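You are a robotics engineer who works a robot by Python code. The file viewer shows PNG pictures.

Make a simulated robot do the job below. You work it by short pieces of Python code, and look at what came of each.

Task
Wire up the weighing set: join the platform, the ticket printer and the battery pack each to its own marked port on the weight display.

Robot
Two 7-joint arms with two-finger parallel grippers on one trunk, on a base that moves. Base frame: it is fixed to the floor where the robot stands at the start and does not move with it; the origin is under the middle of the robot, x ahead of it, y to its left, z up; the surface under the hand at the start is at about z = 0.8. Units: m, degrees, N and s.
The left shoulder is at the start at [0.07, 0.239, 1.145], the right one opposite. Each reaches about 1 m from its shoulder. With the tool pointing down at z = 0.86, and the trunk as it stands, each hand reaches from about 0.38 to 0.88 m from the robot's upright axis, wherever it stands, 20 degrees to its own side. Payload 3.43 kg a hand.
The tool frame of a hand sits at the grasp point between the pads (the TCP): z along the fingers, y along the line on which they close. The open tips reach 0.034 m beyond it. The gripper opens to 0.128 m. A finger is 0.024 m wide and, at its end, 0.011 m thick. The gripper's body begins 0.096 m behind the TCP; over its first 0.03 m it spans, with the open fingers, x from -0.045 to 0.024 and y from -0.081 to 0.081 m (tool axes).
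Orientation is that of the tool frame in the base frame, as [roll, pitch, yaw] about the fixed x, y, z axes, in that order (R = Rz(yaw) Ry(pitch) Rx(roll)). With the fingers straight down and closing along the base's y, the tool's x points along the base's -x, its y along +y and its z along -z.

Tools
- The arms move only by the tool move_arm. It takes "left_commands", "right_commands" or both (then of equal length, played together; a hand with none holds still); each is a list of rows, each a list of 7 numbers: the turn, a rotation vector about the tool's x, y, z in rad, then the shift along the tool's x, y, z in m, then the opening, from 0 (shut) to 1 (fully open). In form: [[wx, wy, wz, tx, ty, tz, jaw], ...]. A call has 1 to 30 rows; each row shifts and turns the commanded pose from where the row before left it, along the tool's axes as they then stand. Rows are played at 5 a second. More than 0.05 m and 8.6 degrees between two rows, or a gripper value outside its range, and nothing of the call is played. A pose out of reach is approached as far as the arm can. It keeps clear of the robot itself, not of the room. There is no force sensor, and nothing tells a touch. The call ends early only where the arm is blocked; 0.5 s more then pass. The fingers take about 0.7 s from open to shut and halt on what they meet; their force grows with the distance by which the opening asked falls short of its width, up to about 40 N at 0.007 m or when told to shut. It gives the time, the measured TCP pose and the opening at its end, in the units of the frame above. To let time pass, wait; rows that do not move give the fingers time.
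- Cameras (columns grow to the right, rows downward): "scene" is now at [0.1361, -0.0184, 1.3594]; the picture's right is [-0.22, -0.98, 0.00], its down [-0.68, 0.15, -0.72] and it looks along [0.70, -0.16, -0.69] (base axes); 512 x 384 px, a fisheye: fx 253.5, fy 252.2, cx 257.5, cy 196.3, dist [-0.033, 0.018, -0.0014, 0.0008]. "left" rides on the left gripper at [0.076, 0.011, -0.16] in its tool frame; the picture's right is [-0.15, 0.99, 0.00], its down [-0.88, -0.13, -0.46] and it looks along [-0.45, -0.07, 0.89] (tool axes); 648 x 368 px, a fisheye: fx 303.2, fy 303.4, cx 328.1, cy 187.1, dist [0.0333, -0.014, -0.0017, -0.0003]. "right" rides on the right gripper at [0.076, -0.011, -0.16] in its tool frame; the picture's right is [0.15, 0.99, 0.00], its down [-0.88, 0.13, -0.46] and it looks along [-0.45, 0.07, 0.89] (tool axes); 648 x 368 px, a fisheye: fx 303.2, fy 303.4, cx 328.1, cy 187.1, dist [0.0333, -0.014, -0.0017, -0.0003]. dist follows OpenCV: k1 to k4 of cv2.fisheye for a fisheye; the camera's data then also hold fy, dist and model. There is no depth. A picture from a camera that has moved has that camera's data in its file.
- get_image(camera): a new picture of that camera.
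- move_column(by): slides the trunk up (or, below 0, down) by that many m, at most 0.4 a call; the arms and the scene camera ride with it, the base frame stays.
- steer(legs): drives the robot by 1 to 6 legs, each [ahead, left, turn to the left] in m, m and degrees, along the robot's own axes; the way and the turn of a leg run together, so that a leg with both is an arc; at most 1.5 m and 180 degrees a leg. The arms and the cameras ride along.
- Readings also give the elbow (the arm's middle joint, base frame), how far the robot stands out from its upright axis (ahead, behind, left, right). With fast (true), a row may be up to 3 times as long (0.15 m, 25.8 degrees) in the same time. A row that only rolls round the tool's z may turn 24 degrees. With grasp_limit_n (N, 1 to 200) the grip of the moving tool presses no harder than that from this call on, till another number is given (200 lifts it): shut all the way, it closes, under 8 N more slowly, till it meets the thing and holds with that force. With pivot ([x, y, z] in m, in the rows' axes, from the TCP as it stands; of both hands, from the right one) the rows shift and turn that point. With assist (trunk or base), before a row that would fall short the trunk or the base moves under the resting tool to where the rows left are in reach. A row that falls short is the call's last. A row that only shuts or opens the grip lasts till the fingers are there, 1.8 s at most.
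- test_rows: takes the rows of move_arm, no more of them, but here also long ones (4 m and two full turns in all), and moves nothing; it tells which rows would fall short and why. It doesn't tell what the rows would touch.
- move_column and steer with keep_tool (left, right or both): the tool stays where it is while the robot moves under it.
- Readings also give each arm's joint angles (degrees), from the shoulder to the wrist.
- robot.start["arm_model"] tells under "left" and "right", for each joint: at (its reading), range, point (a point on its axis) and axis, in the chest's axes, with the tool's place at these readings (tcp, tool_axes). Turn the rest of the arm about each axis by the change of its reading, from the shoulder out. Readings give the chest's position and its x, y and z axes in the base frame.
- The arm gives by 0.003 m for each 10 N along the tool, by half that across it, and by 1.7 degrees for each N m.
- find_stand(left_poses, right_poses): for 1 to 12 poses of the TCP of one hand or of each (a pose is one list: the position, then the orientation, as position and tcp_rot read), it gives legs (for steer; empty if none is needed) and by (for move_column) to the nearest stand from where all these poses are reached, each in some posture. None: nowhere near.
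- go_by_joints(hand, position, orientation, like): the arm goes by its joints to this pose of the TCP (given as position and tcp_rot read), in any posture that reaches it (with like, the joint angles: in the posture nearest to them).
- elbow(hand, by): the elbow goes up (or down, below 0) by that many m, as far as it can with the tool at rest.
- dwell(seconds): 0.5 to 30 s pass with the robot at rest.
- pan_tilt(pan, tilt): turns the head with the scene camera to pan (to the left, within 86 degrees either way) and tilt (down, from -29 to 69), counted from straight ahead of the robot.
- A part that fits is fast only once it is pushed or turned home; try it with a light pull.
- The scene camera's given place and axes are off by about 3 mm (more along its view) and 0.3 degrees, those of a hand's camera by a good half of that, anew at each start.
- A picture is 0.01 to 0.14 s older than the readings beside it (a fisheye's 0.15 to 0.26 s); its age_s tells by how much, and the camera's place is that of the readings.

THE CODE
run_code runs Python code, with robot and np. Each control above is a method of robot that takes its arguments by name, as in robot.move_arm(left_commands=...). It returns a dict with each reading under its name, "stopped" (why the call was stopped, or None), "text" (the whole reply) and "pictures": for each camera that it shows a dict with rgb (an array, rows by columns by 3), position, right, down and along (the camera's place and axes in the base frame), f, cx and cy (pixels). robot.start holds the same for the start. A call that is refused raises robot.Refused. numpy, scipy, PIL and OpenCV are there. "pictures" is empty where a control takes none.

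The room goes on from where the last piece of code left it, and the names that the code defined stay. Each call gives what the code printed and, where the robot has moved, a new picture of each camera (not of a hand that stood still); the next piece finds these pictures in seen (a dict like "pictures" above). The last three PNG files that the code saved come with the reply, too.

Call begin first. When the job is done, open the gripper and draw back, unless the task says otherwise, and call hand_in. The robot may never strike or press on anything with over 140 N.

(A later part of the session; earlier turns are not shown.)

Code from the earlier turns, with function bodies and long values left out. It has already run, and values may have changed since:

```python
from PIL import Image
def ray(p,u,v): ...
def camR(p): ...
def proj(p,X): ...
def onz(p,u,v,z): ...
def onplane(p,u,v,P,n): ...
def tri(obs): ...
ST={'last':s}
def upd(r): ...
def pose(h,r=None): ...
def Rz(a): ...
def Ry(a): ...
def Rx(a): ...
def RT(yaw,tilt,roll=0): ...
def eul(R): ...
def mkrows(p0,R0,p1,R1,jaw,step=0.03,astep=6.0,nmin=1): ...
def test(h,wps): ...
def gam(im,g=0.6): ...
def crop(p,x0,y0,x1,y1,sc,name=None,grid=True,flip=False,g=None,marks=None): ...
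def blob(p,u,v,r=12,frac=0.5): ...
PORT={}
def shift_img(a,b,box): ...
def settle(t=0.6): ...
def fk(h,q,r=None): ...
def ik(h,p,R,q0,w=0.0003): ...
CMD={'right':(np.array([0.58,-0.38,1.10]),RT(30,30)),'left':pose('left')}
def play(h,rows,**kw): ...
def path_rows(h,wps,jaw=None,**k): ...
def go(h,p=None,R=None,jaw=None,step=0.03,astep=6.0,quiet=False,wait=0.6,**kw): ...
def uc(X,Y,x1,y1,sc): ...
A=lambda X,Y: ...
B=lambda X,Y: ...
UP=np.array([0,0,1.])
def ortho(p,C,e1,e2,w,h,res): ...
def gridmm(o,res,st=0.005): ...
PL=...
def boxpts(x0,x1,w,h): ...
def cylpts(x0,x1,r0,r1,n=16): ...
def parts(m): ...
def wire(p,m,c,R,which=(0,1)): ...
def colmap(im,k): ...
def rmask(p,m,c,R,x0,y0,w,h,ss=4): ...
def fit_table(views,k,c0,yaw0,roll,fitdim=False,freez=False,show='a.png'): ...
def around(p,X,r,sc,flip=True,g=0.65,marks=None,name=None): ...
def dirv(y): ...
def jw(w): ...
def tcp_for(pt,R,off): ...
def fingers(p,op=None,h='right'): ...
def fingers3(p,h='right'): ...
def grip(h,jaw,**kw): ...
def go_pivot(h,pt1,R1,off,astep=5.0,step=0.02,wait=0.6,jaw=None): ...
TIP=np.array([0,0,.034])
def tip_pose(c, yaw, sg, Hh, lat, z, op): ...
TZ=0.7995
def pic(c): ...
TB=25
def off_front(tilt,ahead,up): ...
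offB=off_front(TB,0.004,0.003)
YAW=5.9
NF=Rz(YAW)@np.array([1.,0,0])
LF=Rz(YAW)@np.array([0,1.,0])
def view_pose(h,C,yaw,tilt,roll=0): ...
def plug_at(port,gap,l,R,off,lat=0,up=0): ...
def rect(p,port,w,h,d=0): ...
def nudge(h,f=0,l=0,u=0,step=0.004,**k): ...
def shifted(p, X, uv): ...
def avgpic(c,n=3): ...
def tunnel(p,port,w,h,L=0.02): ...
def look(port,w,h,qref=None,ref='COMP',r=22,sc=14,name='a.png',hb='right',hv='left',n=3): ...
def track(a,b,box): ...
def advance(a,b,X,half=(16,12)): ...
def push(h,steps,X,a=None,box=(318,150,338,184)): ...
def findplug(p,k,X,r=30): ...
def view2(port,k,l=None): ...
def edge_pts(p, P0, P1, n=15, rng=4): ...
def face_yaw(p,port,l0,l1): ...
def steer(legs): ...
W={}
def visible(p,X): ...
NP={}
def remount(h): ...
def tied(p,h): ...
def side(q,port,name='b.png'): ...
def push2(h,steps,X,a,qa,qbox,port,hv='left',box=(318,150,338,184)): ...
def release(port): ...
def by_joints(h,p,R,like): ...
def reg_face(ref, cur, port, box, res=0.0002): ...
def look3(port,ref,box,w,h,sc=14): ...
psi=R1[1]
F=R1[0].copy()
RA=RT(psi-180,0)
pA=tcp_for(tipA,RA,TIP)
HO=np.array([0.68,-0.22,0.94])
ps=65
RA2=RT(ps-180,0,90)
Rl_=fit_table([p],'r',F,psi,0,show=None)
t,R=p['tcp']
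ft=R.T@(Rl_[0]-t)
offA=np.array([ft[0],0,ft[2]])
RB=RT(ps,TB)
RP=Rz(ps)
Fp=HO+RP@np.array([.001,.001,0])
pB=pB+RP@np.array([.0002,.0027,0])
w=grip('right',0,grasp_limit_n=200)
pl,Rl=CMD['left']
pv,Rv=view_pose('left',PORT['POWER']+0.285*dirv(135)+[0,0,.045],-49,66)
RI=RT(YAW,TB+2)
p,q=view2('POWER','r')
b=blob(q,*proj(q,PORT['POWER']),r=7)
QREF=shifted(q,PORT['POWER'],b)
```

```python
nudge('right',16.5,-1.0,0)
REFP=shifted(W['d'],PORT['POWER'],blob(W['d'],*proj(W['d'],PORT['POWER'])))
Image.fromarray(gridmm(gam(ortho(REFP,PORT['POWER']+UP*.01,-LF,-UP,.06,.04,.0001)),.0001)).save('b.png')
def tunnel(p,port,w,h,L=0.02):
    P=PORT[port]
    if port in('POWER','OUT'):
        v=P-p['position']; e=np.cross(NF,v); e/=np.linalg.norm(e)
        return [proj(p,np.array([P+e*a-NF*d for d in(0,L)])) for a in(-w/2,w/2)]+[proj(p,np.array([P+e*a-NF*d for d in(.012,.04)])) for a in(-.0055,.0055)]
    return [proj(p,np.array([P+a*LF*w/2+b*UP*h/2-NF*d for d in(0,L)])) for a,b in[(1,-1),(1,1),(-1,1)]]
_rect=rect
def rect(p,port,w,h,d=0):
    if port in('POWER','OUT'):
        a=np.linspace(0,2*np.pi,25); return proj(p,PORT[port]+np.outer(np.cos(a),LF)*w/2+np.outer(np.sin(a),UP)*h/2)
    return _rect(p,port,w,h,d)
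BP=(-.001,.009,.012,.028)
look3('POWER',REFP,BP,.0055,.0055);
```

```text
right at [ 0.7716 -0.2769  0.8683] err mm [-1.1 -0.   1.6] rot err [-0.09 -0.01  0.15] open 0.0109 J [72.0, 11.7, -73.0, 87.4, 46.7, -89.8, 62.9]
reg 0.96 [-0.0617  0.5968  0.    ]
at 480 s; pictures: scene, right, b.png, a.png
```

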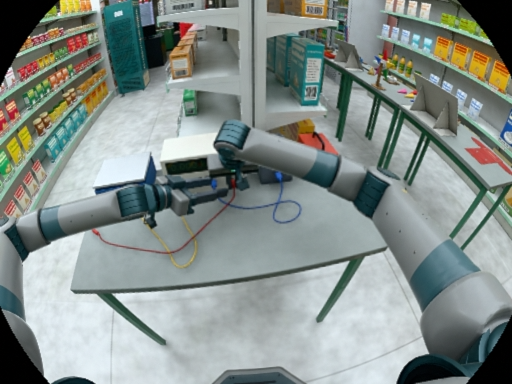

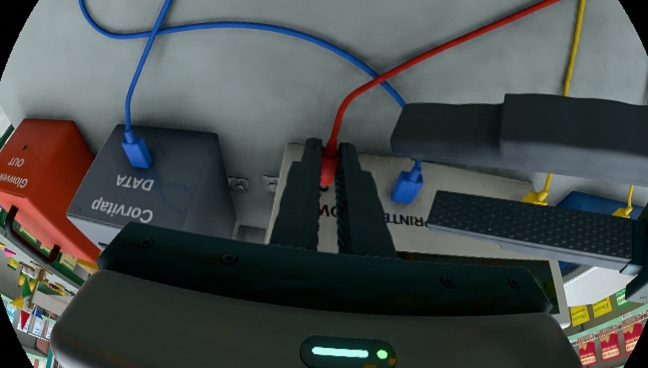

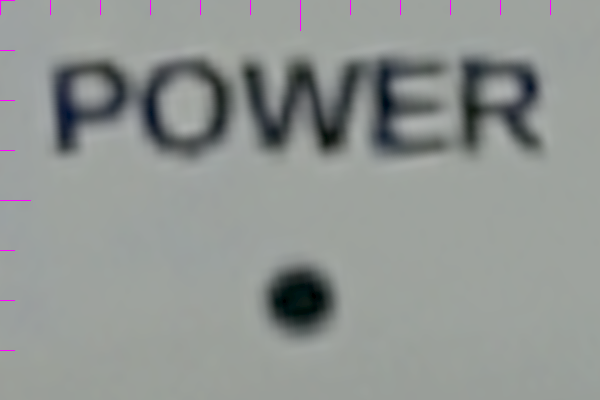

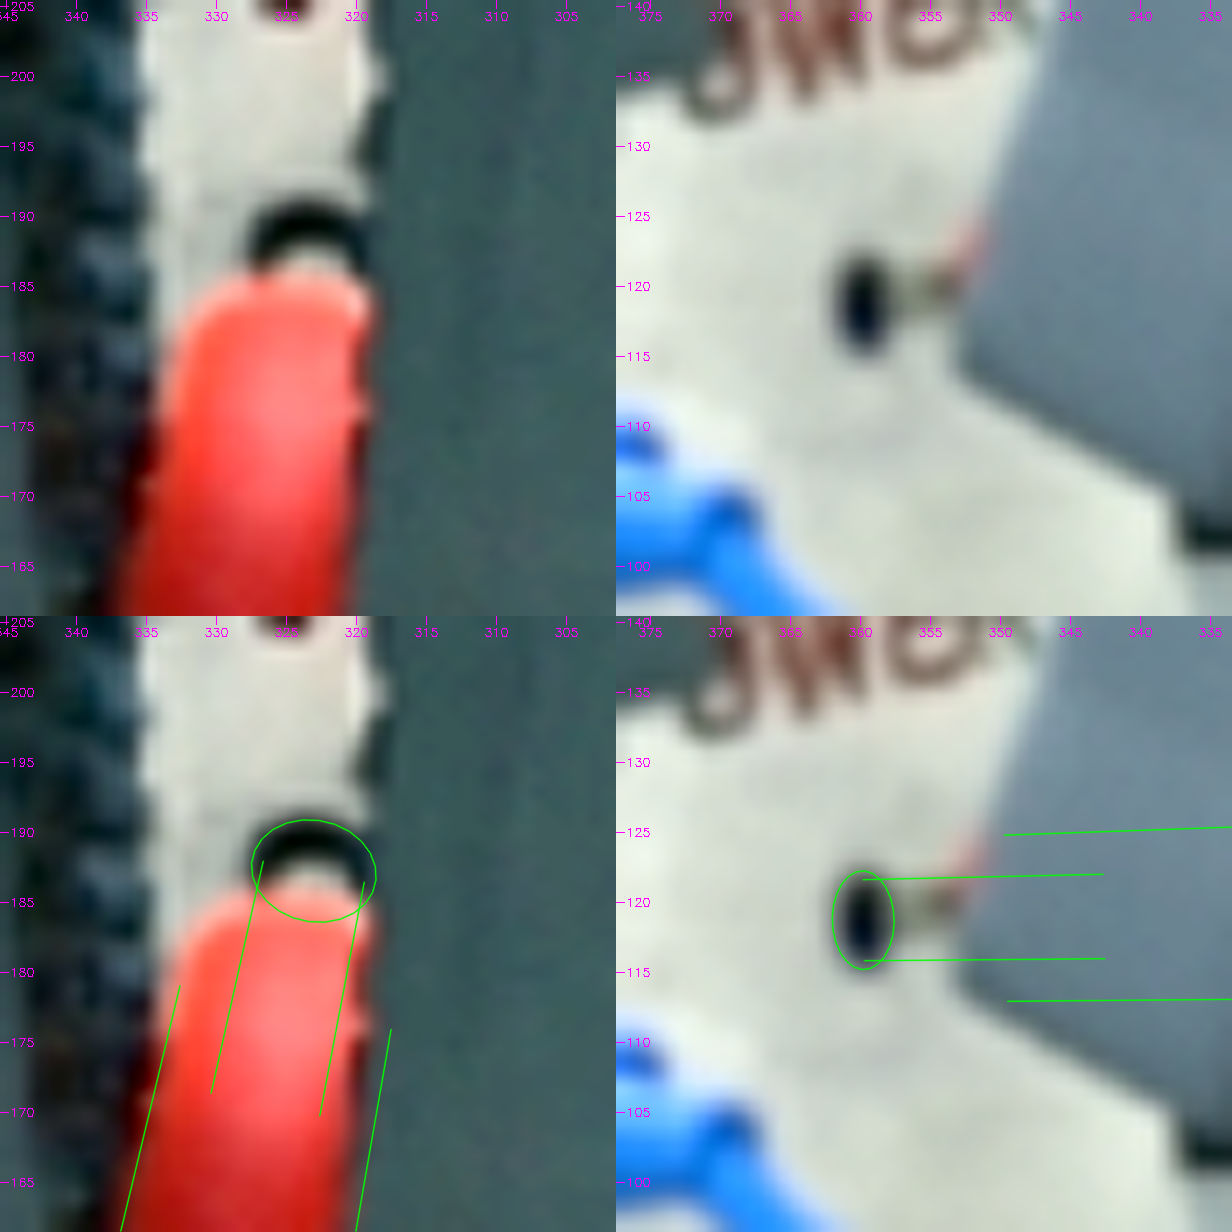

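```python
XP=PORT['DATA']+UP*0.02
a0=avgpic('right'); q0=avgpic('left'); QB=(330,112,350,140)
push2('right',[(2,-.2,-.5),2,2,2],XP,a0,q0,QB,'POWER',box=(322,150,336,184))
look3('POWER',REFP,BP,.0055,.0055,sc=10);
```

```text
cmd 2 own fwd,lat [-0.94  1.62] side fwd,up [ 1.46 -1.16] lag [-0.9  0.4  0.4] rot [-0.3 -0.1  0.1] slip [-0.    0.12]
cmd 4 own fwd,lat [0.93 1.48] side fwd,up [ 3.3  -1.26] lag [ 0.2 -0.7  0.3] rot [-0.1 -0.1  0.1] slip [-0.2  -0.16]
cmd 6 own fwd,lat [3.95 1.96] side fwd,up [ 6.14 -1.73] lag [-1.   0.1  0.8] rot [0.1 0.1 0.4] slip [-0.3  -0.24]
cmd 8 own fwd,lat [4.18 2.12] side fwd,up [ 6.39 -1.67] lag [-2.8  0.1  0.9] rot [0.1 0.2 0.6] slip [-0.26 -0.26]
reg 0.95 [-0.185   1.7905 -2.    ]
at 486 s; pictures: scene, right, a.png
```

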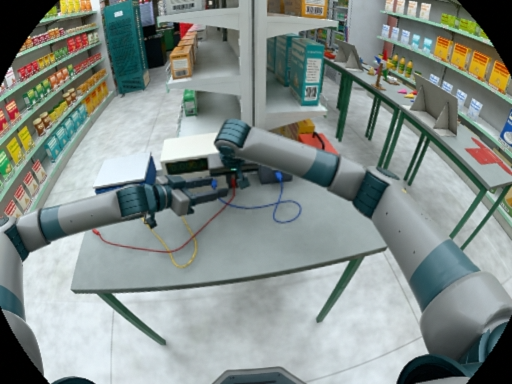

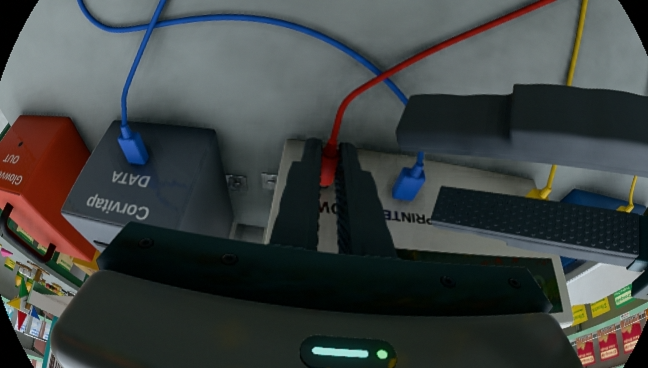

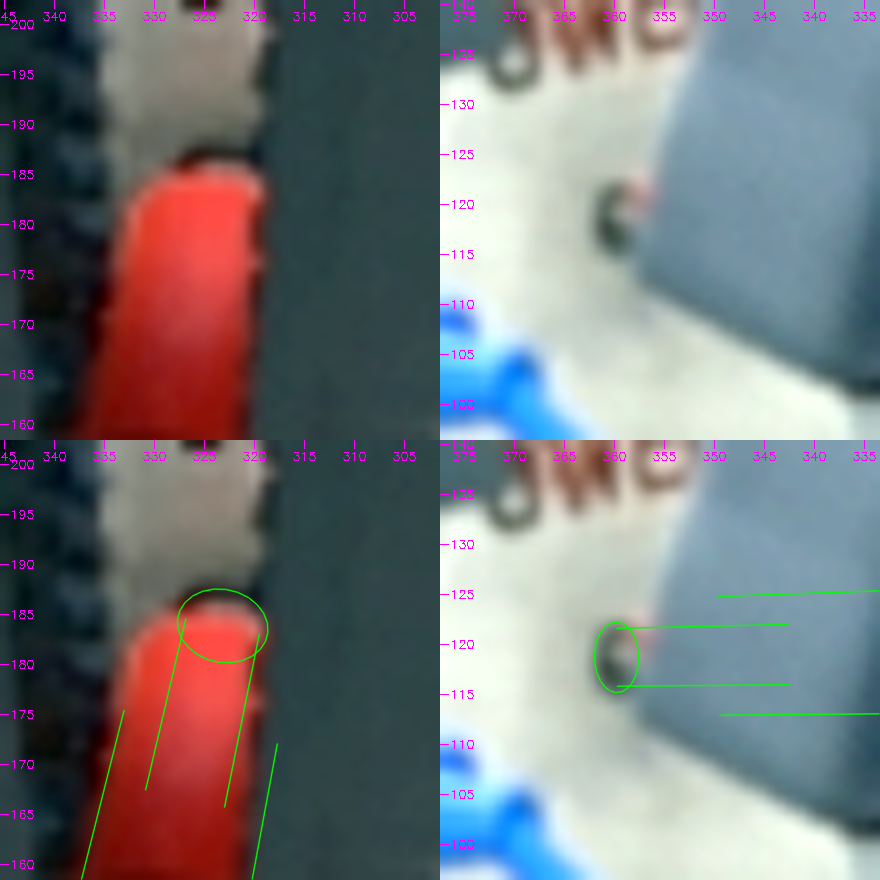

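```python
a0=avgpic('right'); q0=avgpic('left'); QB=(332,110,354,138)
push2('right',[(0,0,.8),1.2,1.2,1.2,1.2],XP,a0,q0,QB,'POWER',box=(322,150,336,184))
look3('POWER',REFP,BP,.0055,.0055,sc=10);
```

```text
cmd 0 own fwd,lat [0.16 0.02] side fwd,up [0.05 0.09] lag [-2.7  0.1  0.2] rot [0.1 0.2 0.4] slip [ 0.13 -0.01]
cmd 1.2 own fwd,lat [ 1.13 -0.12] side fwd,up [ 1.23 -0.13] lag [-3.4  1.4  2.2] rot [0.  0.4 0.4] slip [ 0.26 -0.1 ]
cmd 2.4 own fwd,lat [ 1.66 -0.08] side fwd,up [ 1.34 -0.04] lag [-4.2  1.2  2.3] rot [0.  0.5 0.5] slip [ 0.23 -0.08]
cmd 3.5999999999999996 own fwd,lat [ 2.88 -0.26] side fwd,up [ 3.04 -0.25] lag [-4.1  1.6  0.4] rot [-0.1  0.7  0.4] slip [ 0.21 -0.09]
cmd 4.8 own fwd,lat [ 5.02 -0.25] side fwd,up [4.69 0.04] lag [-3.8  0.4  2.1] rot [-0.1  0.7  0.4] slip [ 0.31 -0.11]
reg 0.93 [-0.185   1.7905 -0.8   ]
at 491 s; pictures: scene, right, a.png
```

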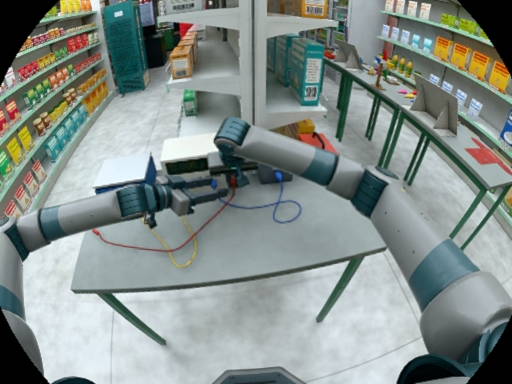

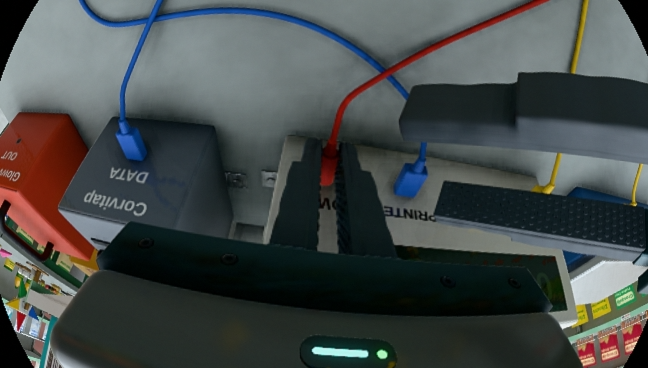

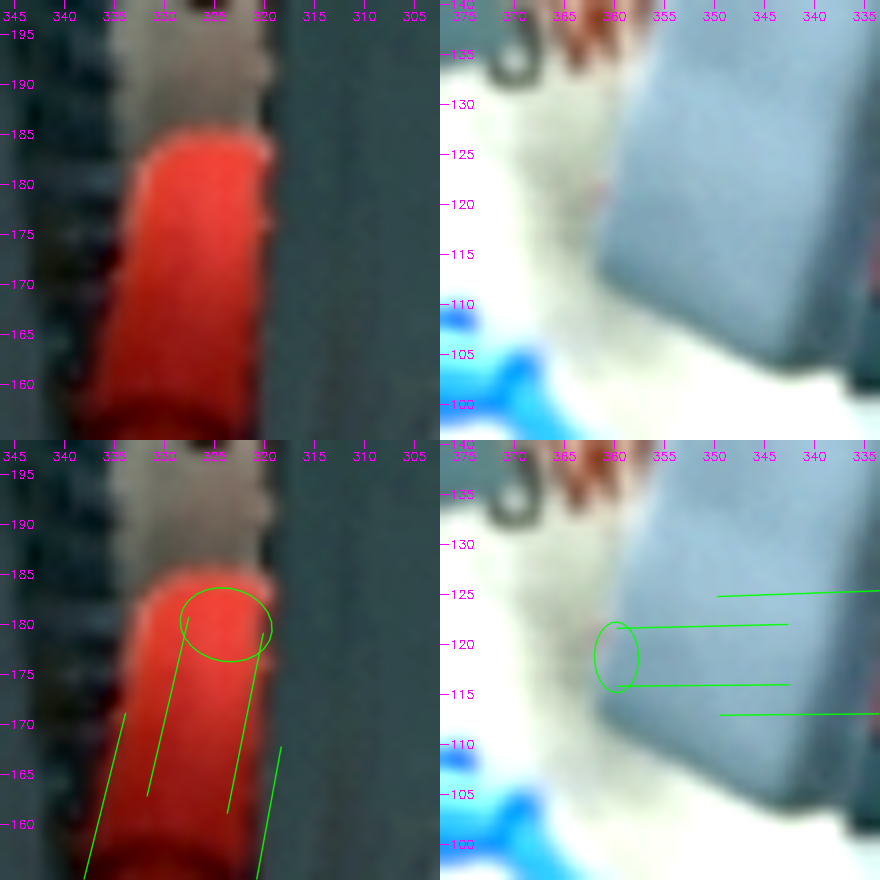

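```python
push2('right',[(1,-.4,-.3),1,1],XP,a0,q0,QB,'POWER',box=(322,150,336,184))
```

```text
cmd 1 own fwd,lat [ 5.95 -0.3 ] side fwd,up [5.73 0.15] lag [-3.7  1.7  2.6] rot [-0.1  0.7  0.4] slip [ 0.34 -0.24]
cmd 2 own fwd,lat [ 6.62 -0.14] side fwd,up [5.96 0.69] lag [-3.4  0.3  0.8] rot [0.  0.7 0.4] slip [ 0.35 -0.32]
cmd 3 own fwd,lat [ 7.32 -0.05] side fwd,up [6.81 0.67] lag [-3.9  1.3  0.9] rot [0.1 0.6 0.6] slip [ 0.08 -0.15]
at 495 s; pictures: scene
```

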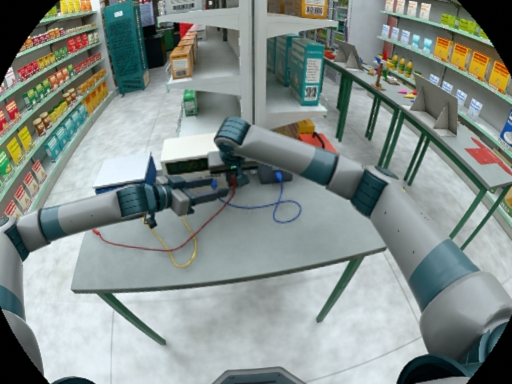

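```python
push2('right',[1,1],XP,a0,q0,QB,'POWER',box=(322,148,336,190))
b=avgpic('right'); qb=avgpic('left')
Image.fromarray(np.vstack([np.hstack([crop(x,305,135,350,200,8,flip=True,g=.6) for x in(a0,b)]),np.hstack([crop(x,322,95,367,140,8,flip=True,g=.7) for x in(q0,qb)])])).save('a.png')
```

```text
cmd 1 own fwd,lat [ 7.3  -0.28] side fwd,up [6.99 0.56] lag [-4.9  1.4  0.8] rot [0.  0.5 0.4] slip [-0.05 -0.08]
cmd 2 own fwd,lat [ 7.43 -0.35] side fwd,up [6.99 0.59] lag [-5.8  1.5  0.9] rot [-0.1  0.6  0.4] slip [ 0.01 -0.13]
at 497 s; pictures: scene, a.png
```

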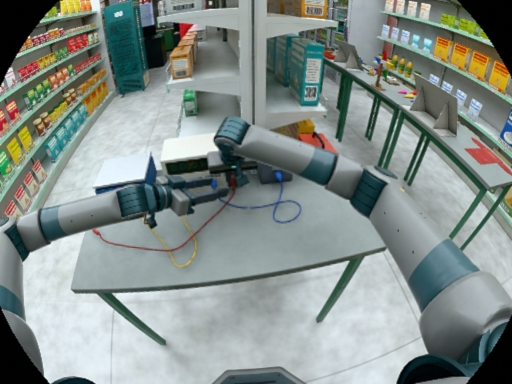

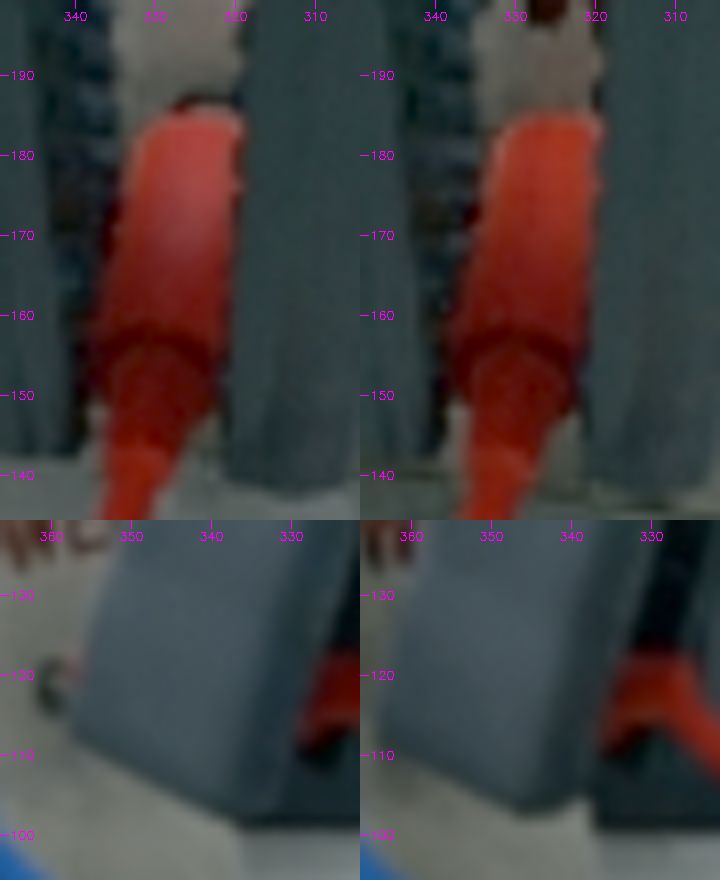

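```python
push2('right',[-5,-2,5.5,-3.5],XP,a0,q0,QB,'POWER',box=(322,148,336,190))
def release(port,w=0.03):
    grip('right',jw(w))
    p0,R0=CMD['right']; go('right',p0-R0[:,2]*0.06,step=0.012)
    q=avgpic('left'); p=avgpic('right')
    Image.fromarray(np.hstack([around(a,PORT[port]-NF*.012,35,10,g=g) for a,g in((p,.65),(q,.8))])).save('a.png')
release('POWER')
```

```text
cmd -5 own fwd,lat [ 7.07 -0.05] side fwd,up [6.34 0.48] lag [-1.1  1.4  0.6] rot [0.1 0.2 0.5] slip [ 0.03 -0.05]
cmd -7 own fwd,lat [6.73 0.17] side fwd,up [5.7  0.71] lag [0.8 1.3 0.4] rot [ 0.1 -0.1  0.5] slip [ 0.01 -0.06]
cmd -1.5 own fwd,lat [ 7.27 -0.11] side fwd,up [6.82 0.52] lag [-4.5  1.3  0.8] rot [0.2 0.4 0.6] slip [-0.06 -0.11]
cmd -5.0 own fwd,lat [ 7.   -0.07] side fwd,up [6.08 0.44] lag [-1.1  1.4  0.6] rot [0.1 0.2 0.5] slip [ 0.04 -0.08]
right opening 0.03
right at [ 0.7557 -0.2789  0.9207] err mm [-2.7  0.   0.5] rot err [0.07 0.21 0.05] open 0.03 J [75.7, 12.5, -70.7, 92.0, 50.8, -95.4, 64.7]
at 508 s; pictures: scene, right, a.png
```

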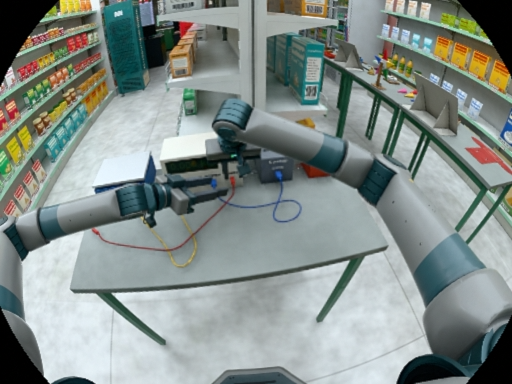

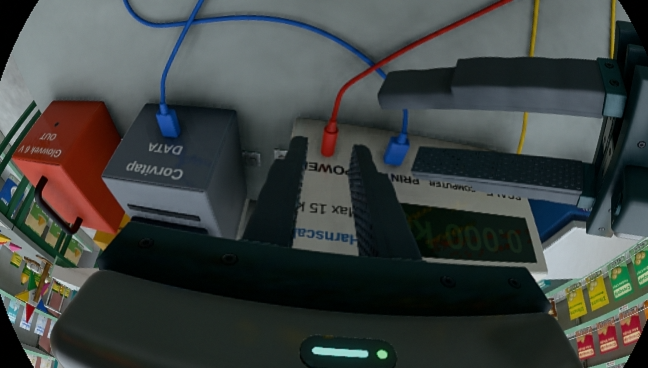

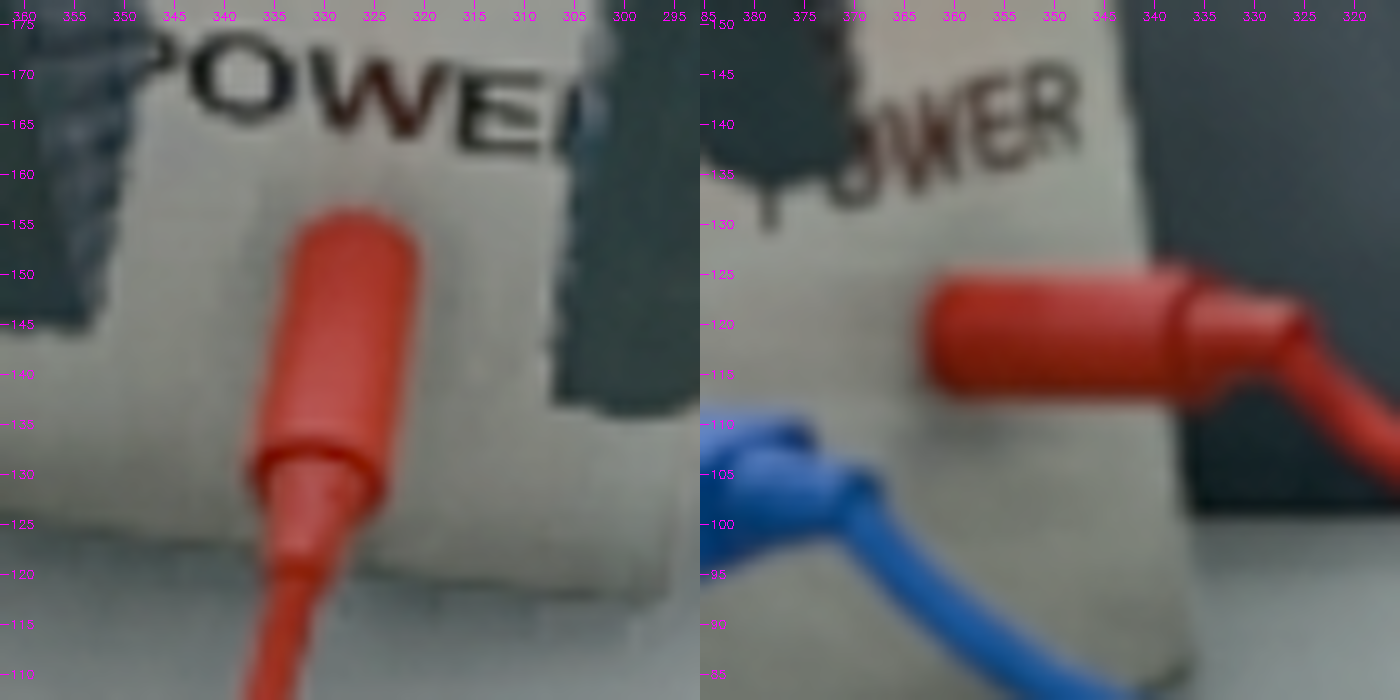

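```python
go('right',(0.70,-0.36,1.0),RT(30,25),wait=0,quiet=True)
go('right',(0.64,-0.50,1.03),RT(70,25),wait=0,quiet=True)
go('left',(0.69,-0.21,0.95),RT(-55,45),wait=0,jaw=jw(0.04))
go('left',(0.64,-0.12,1.0),RT(-72,12),wait=0)
go('left',(0.64,0.15,0.97),RT(-110,5),wait=0)
go('left',(0.655,0.195,0.875),RT(-120,0))
p=tied(avgpic('left'),'left')
c=findplug(p,'r',(0.64,0.17,0.805)); print(c)
R2=fit_table([p],'r',c+.014*dirv(65),65,0,show='a.png')
```

```text
left at [ 0.69   -0.2112  0.9509] err mm [ 0.  -1.2  0.9] rot err [ 0.12 -0.    0.17] open 0.04 J [108.2, 42.0, -118.3, 114.5, 75.4, -27.3, 27.6]
left at [ 0.6395 -0.1201  1.0017] err mm [-0.5 -0.1  1.7] rot err [-0.06  0.19  0.16] open 0.04 J [120.7, 39.2, -119.7, 107.0, 113.3, -63.5, -14.3]
left at [0.6395 0.15   0.9685] err mm [-0.5  0.  -1.5] rot err [-0.15  0.16  0.19] open 0.04 J [117.7, 60.2, -121.1, 93.1, 108.1, -81.9, -82.4]
left at [0.6555 0.1948 0.8744] err mm [ 0.5 -0.2 -0.6] rot err [-0.09  0.05  0.1 ] open 0.04 J [106.8, 60.7, -120.5, 89.3, 98.6, -74.3, -95.0]
[0.6413 0.1797 0.8065]
r front centre [0.649  0.1929 0.8053] yaw 59.5 cost 25.3
at 520 s; pictures: scene, right, left, a.png
```

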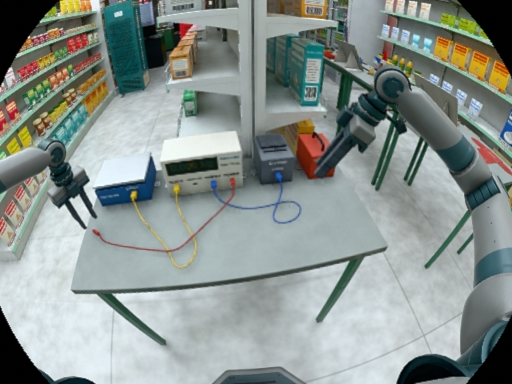

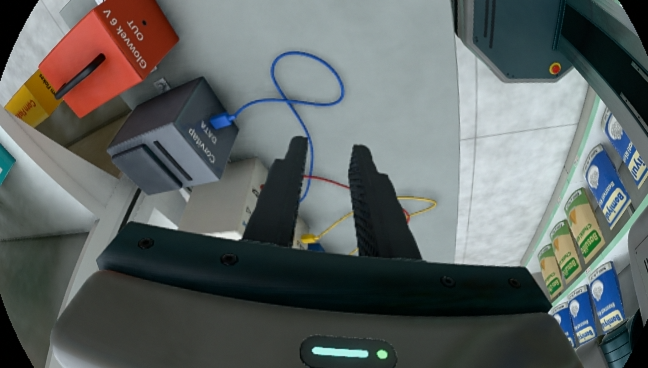

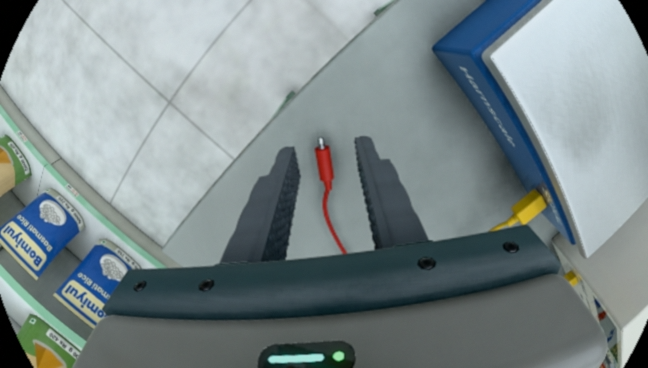

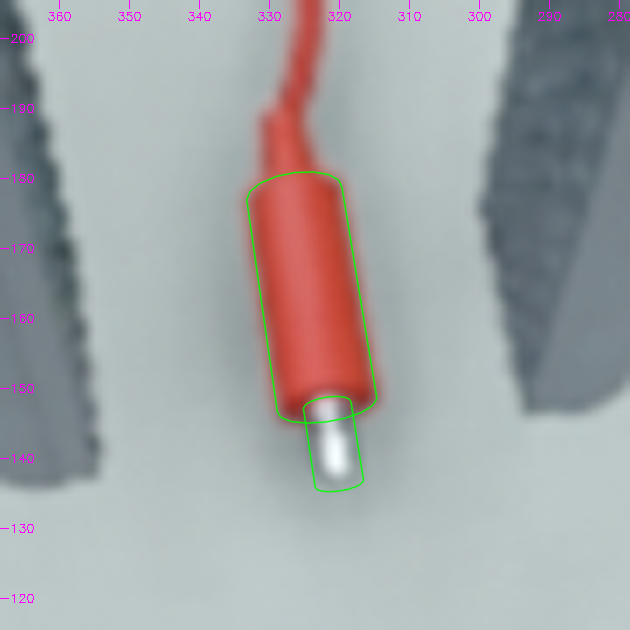

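```python
psi=R2[1]; F=R2[0].copy()
RA=RT(psi-180,0); tipA=F+0.0138*dirv(psi); tipA[2]=TZ+.0015; pA=tcp_for(tipA,RA,TIP)
HO=np.array([0.69,-0.37,0.94]); ps=60; RA2=RT(ps-180,0,90)
test('left',[(pA,RA),(pA+[-.01,-.1,.12],RA),((0.63,-0.12,1.05),RT(ps-180,0,0)),(tcp_for(HO,RT(ps-180,0,45),offA),RT(ps-180,0,45)),(tcp_for(HO,RA2,offA),RA2)])
go('left',pA+[0,0,.02],RA,jaw=jw(.02),wait=0.5,quiet=True)
go('left',pA,RA,step=.005)
p=tied(pic('left'),'left')
Rl_=fit_table([p],'r',F,psi,0,show=None); t,R=p['tcp']; ft=R.T@(Rl_[0]-t); print('in tool',ft)
around(p,F,50,8,marks=wire(p,PL['r'],Rl_[0],Rz(Rl_[1]))+fingers(p,h='left'),name='a.png',g=.9)
assert -.0150<ft[0]<-.0124 and ft[2]<.0325
w=grip('left',0,grasp_limit_n=30)
assert 0.002<w<0.007
offA=np.array([ft[0],0,ft[2]])
go('left',CMD['left'][0]+[-.003,-.008,.03],step=0.01,wait=0,quiet=True)
go('left',pA+[-.02,-.12,.15],step=0.025,wait=0,quiet=True)
go('left',(0.63,-0.15,1.07),RT(ps-180,0),step=0.025)
```

```text
every row is in reach
left at [0.6539 0.2045 0.834 ] err mm [-2.1 -0.3 -1. ] rot err [-0.35  0.2   0.15] open 0.0199 J [102.2, 60.7, -120.3, 87.2, 97.5, -70.8, -97.1]
r front centre [0.6484 0.1924 0.8053] yaw 59.4 cost 38.9 
in tool [-0.0131  0.0014  0.0288]
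left opening 0.0039
left at [ 0.6304 -0.1501  1.0686] err mm [ 0.4 -0.1 -1.4] rot err [-0.14 -0.04  0.2 ] open 0.0039 J [121.2, 31.1, -109.7, 100.8, 115.4, -82.9, -56.5]
at 532 s; pictures: scene, left, a.png
```

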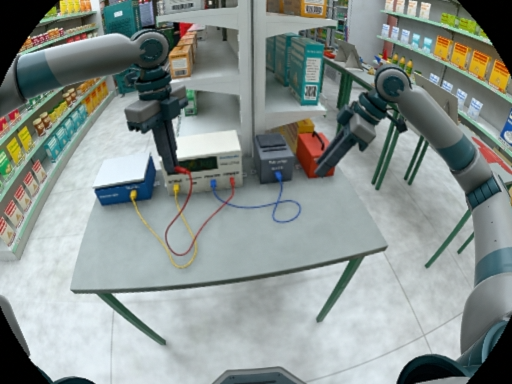

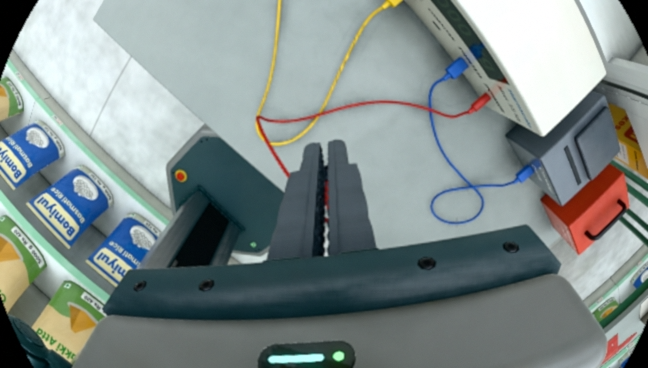

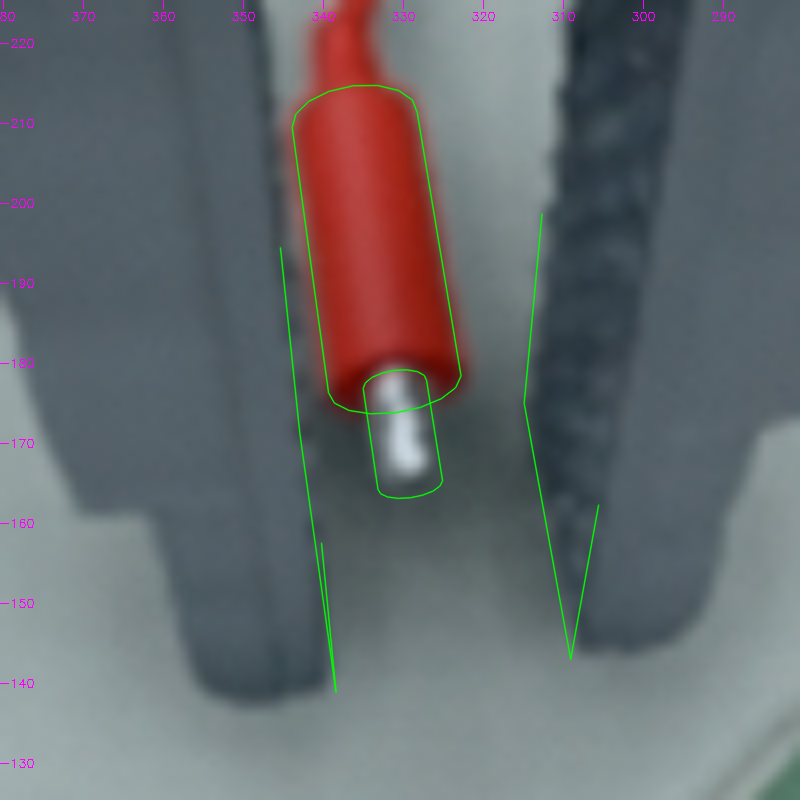

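```python
go('right',(0.63,-0.57,1.04),RT(60,25),wait=0,quiet=True)
go_pivot('left',HO+[-.03,.01,.09],RT(ps-180,0,25),offA,astep=6,wait=0)
go_pivot('left',HO,RA2,offA,astep=6)
print(ST['last']['left_elbow'])
RB=RT(ps,TB); RP=Rz(ps)
Fp=HO+RP@np.array([.001,.002,0]); pB=tcp_for(Fp,RB,offB)
go('right',pB-RB[:,2]*0.08,RB,jaw=jw(0.032),wait=0,quiet=True)
go('right',pB-RB[:,2]*0.025)
p=tied(pic('right'),'right'); around(p,HO,45,9,marks=wire(p,PL['r'],Fp,RP)+fingers(p),name='a.png');
```

```text
left pivot at [ 0.6586 -0.3618  1.0318] err mm [-1.4 -1.8  1.8] rot err [-0.12  0.19  0.3 ] open 0.0039 J [119.7, 15.7, -107.6, 105.2, 93.7, -60.8, -29.8]
left pivot at [ 0.6894 -0.3715  0.9406] err mm [-0.6 -1.5  0.6] rot err [-0.14 -0.04  0.2 ] open 0.0039 J [82.8, 22.5, -117.4, 122.3, -28.5, -76.7, 21.8]
[0.5162, 0.0814, 1.0727]
right at [ 0.6691 -0.4022  0.987 ] err mm [0.2 0.4 1.6] rot err [-0.09  0.05 -0.1 ] open 0.0316 J [75.9, 36.1, -59.9, 109.3, 81.6, -89.3, 8.7]
at 543 s; pictures: scene, right, left, a.png
```

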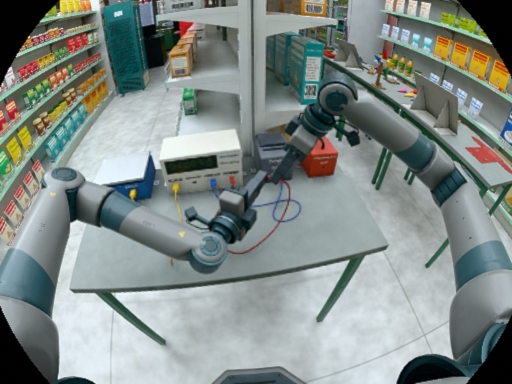

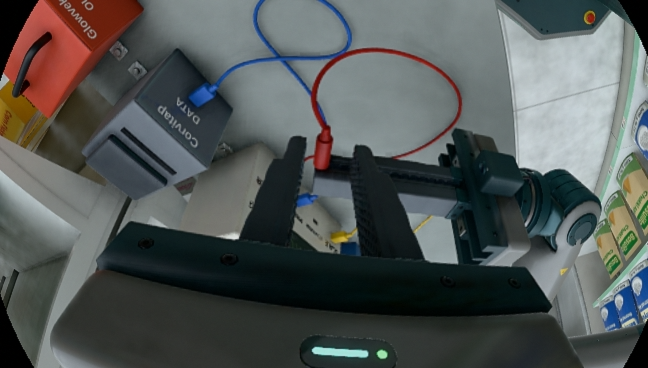

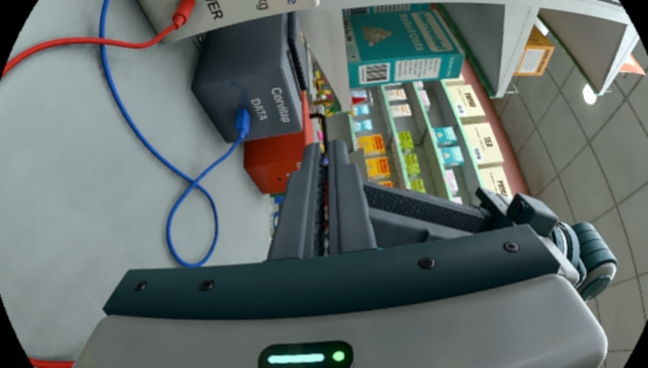

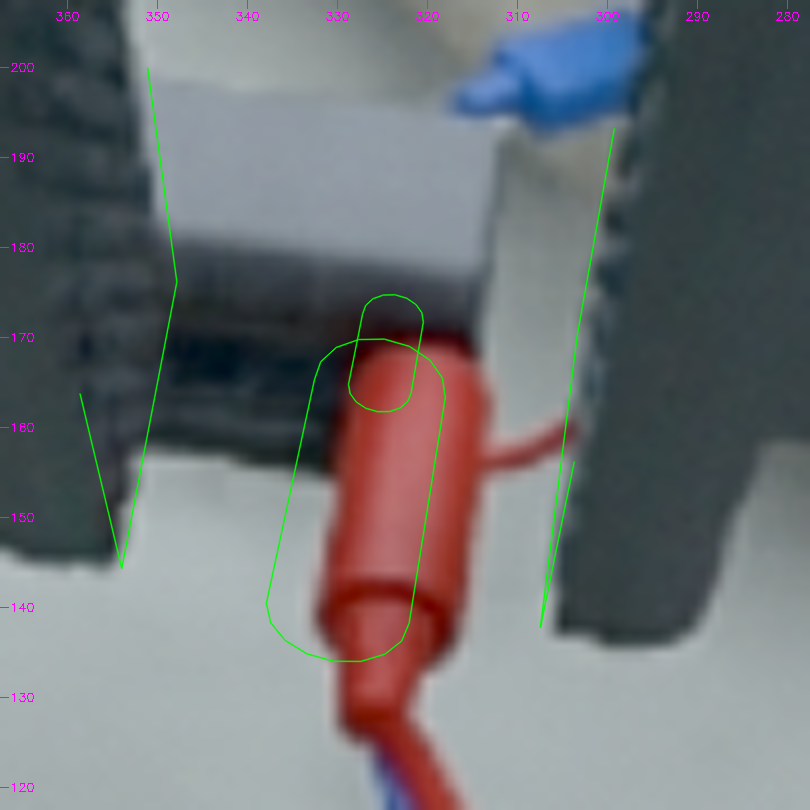

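```python
pB=pB+RP@np.array([-.0012,-.0047,-.001])
go('right',pB-RB[:,2]*0.02,step=0.008,wait=0,quiet=True)
go('right',pB,step=0.008)
w=grip('right',0,grasp_limit_n=200)
assert 0.008<w<0.014
grip('left',jw(0.03))
pl,Rl=CMD['left']
go('left',pl-Rl[:,2]*0.05+Rz(ps)@np.array([.008,0,0]),step=0.015,wait=0,quiet=True)
PORT['OUT']=(PORT['OUT']+NP['OUT'][0])/2
pv,Rv=view_pose('left',PORT['OUT']+0.29*dirv(136)+[0,0,.045],-49,66)
test('left',[((0.64,-0.35,0.98),RT(-45,70,45)),(pv+[-.05,.05,.05],Rv),(pv,Rv)])
go_pivot('right',PORT['OUT']-NF*0.08+UP*0.06,RI,offB,wait=0)
go('right',plug_at('OUT',.02,.0095,RI,offB,up=.001,lat=.0005),RI,step=0.015)
```

```text
right at [ 0.677  -0.3969  0.963 ] err mm [-0.6 -0.1  1.3] rot err [-0.13 -0.03 -0.04] open 0.0316 J [74.0, 35.3, -60.9, 107.9, 79.3, -87.6, 7.5]
right opening 0.0108
left opening 0.03
left hand would fall short: row 3 (row 3: the arm would meet the other arm; short by 0.016 m and 0.0 degrees; the last pose is in reach with the trunk moved by 0.1 m; with assist the robot looks for a place from which the rows are in reach)
right pivot at [ 0.7673 -0.5929  0.9045] err mm [-1.6 -1.3  1.1] rot err [-0.11  0.19 -0.05] open 0.0107 J [67.7, 49.2, -58.9, 106.6, 60.5, -87.8, 43.7]
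right at [ 0.7894 -0.5903  0.8662] err mm [ 0.1 -1.4  0.1] rot err [-0.11  0.19  0.05] open 0.0107 J [64.8, 43.9, -60.9, 95.1, 55.8, -80.9, 38.5]
at 554 s; pictures: scene, right, left
```

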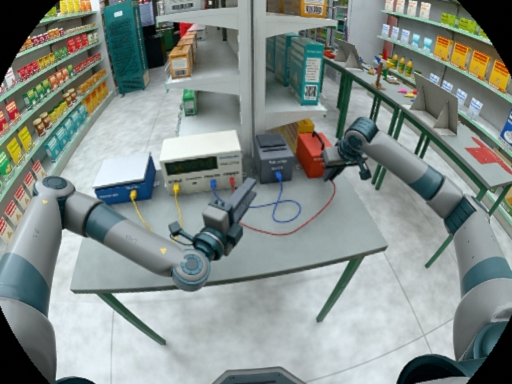

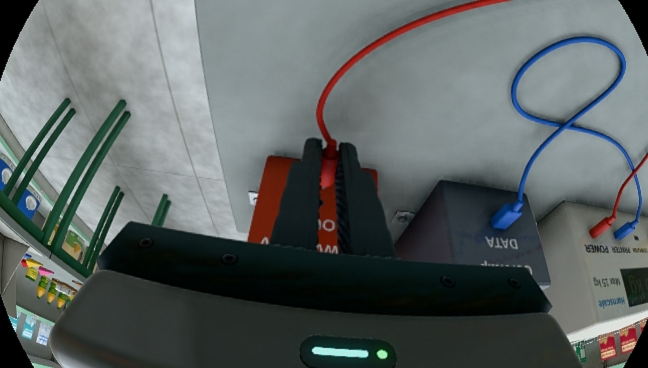

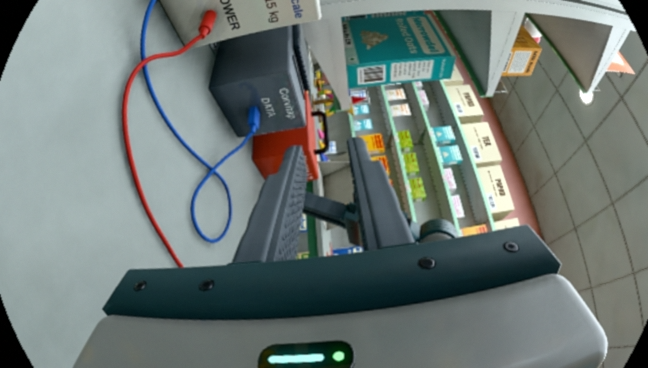

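```python
r=test('left',[((0.64,-0.35,0.98),RT(-45,70,45)),(pv+[-.05,.05,.05],Rv),(pv,Rv)])
assert 'every row' in r['text']
go('left',(0.64,-0.35,0.98),RT(-45,70,45),jaw=jw(0.06),wait=0)
go('left',pv+[-.05,.05,.05],Rv,wait=0)
go('left',pv,Rv,step=0.015)
p,q=view2('OUT','r')
b=blob(q,*proj(q,PORT['OUT']),r=7); print(b,proj(q,PORT['OUT'])); QREF=shifted(q,PORT['OUT'],b); side(QREF,'OUT')
REFO=shifted(W['a'],PORT['OUT'],blob(W['a'],*proj(W['a'],PORT['OUT'])))
Image.fromarray(gridmm(gam(ortho(REFO,PORT['OUT']+UP*.01,-LF,-UP,.06,.04,.0001)),.0001)).save('c.png')
```

```text
every row is in reach
left at [ 0.6403 -0.3503  0.9799] err mm [ 0.3 -0.3 -0.1] rot err [-0.03  0.1   0.09] open 0.0596 J [78.8, 25.3, -98.3, 131.6, -2.7, -76.5, 42.9]
left at [ 0.6959 -0.4722  0.9426] err mm [-1.   0.6  0.2] rot err [-0.26 -0.01  0.33] open 0.0596 J [72.3, 15.8, -84.9, 107.3, 21.3, -49.2, 59.6]
left at [ 0.7468 -0.5219  0.8941] err mm [-0.1  0.9  1.7] rot err [-0.23 -0.04  0.23] open 0.0596 J [70.1, 7.9, -86.8, 90.2, 19.7, -39.7, 57.4]
(np.float64(364.14433731472155), np.float64(120.14692761548424)) [365.7277 118.6516]
at 561 s; pictures: scene, left, a.png, b.png, c.png
```

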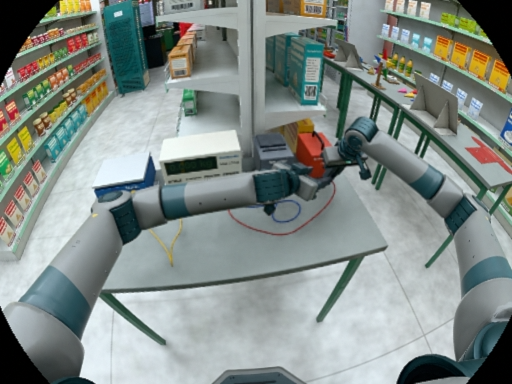

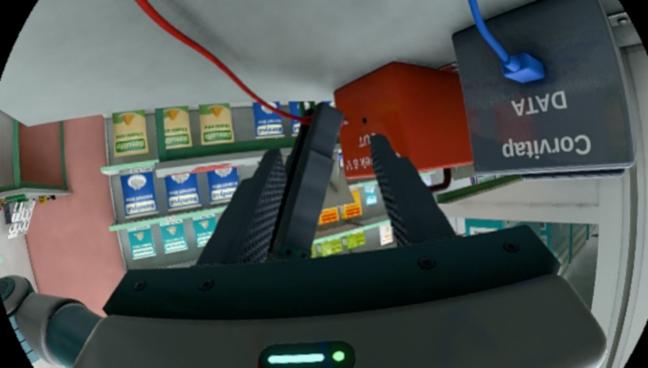

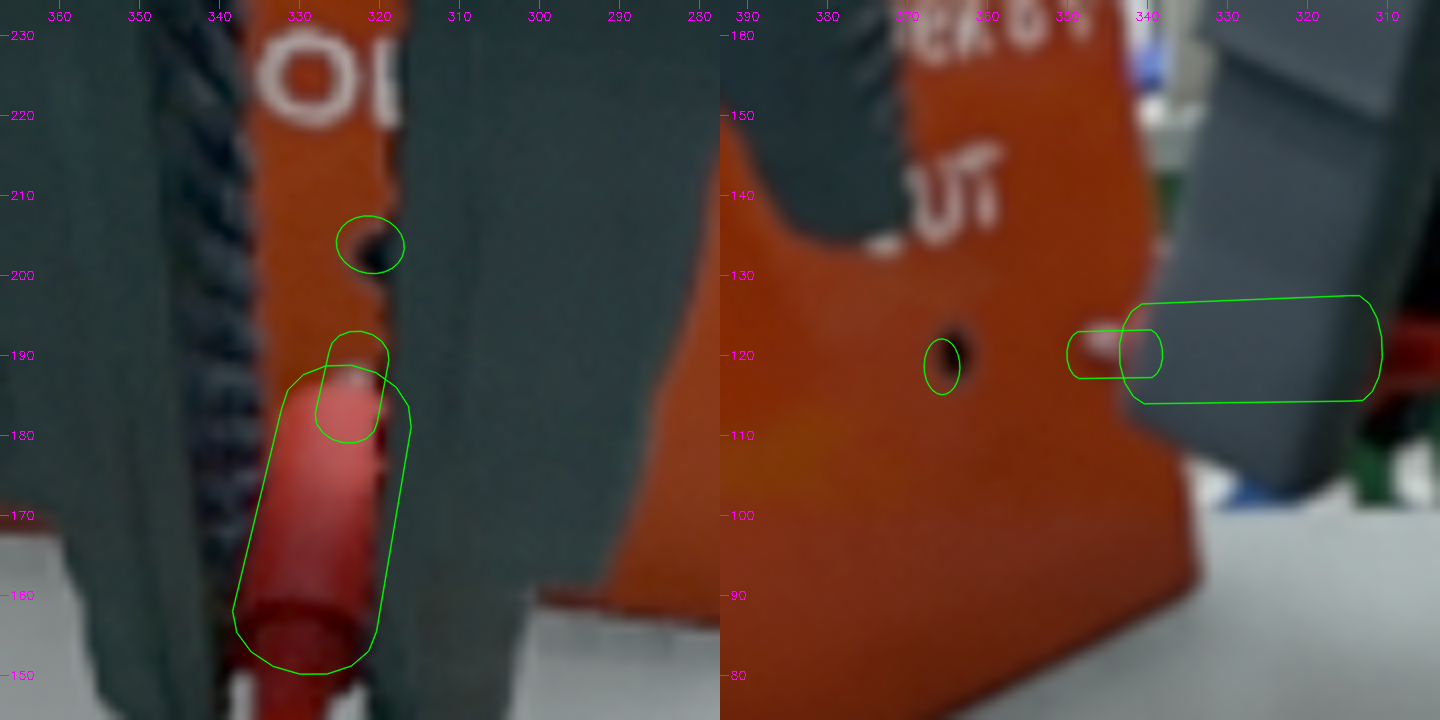

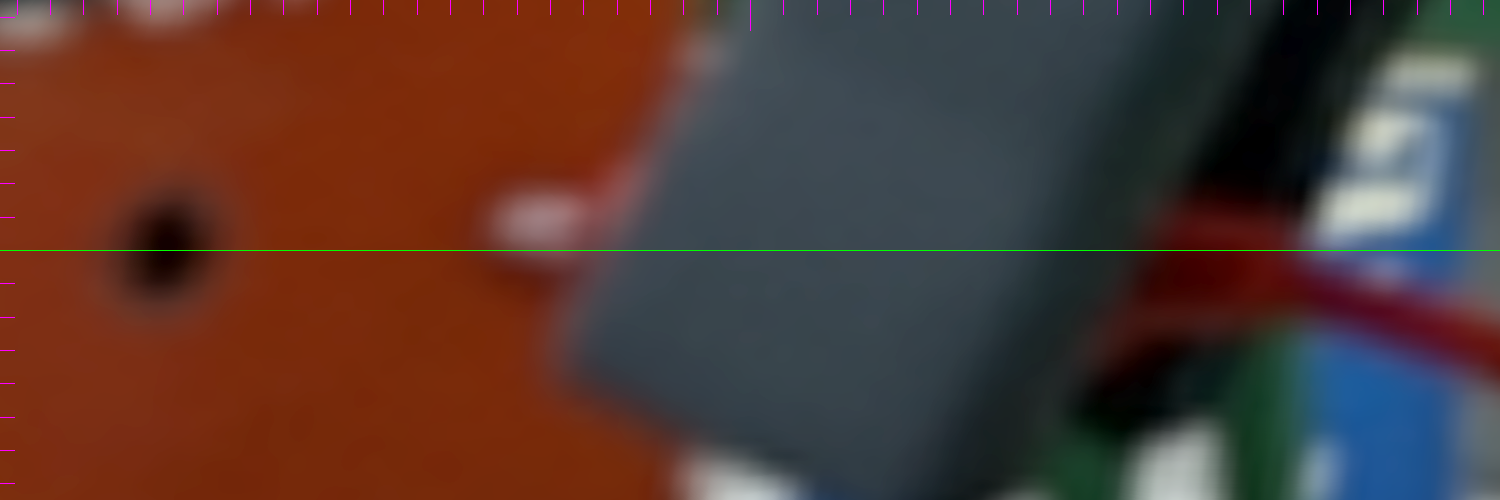

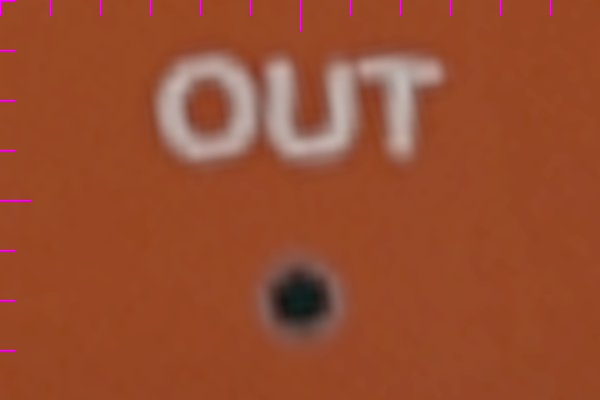

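```python
offT=offB+RI.T@NF*.0095
tp=CMD['right'][0]+CMD['right'][1]@offT
go_pivot('right',tp+NF*.017-LF*.0008-UP*.0003,RT(YAW,TB+1),offT,step=0.004)
BO=(-.001,.009,.012,.028)
look3('OUT',REFO,BO,.0055,.0055);
```

```text
right pivot at [ 0.8443 -0.586   0.844 ] err mm [-1.3 -2.  -0.1] rot err [-0.28  0.07  0.17] open 0.0107 J [66.4, 42.0, -61.6, 91.0, 56.6, -80.9, 36.6]
reg 0.96 [ 0.1234 -1.1936  0.6   ]
at 563 s; pictures: scene, right, a.png
```

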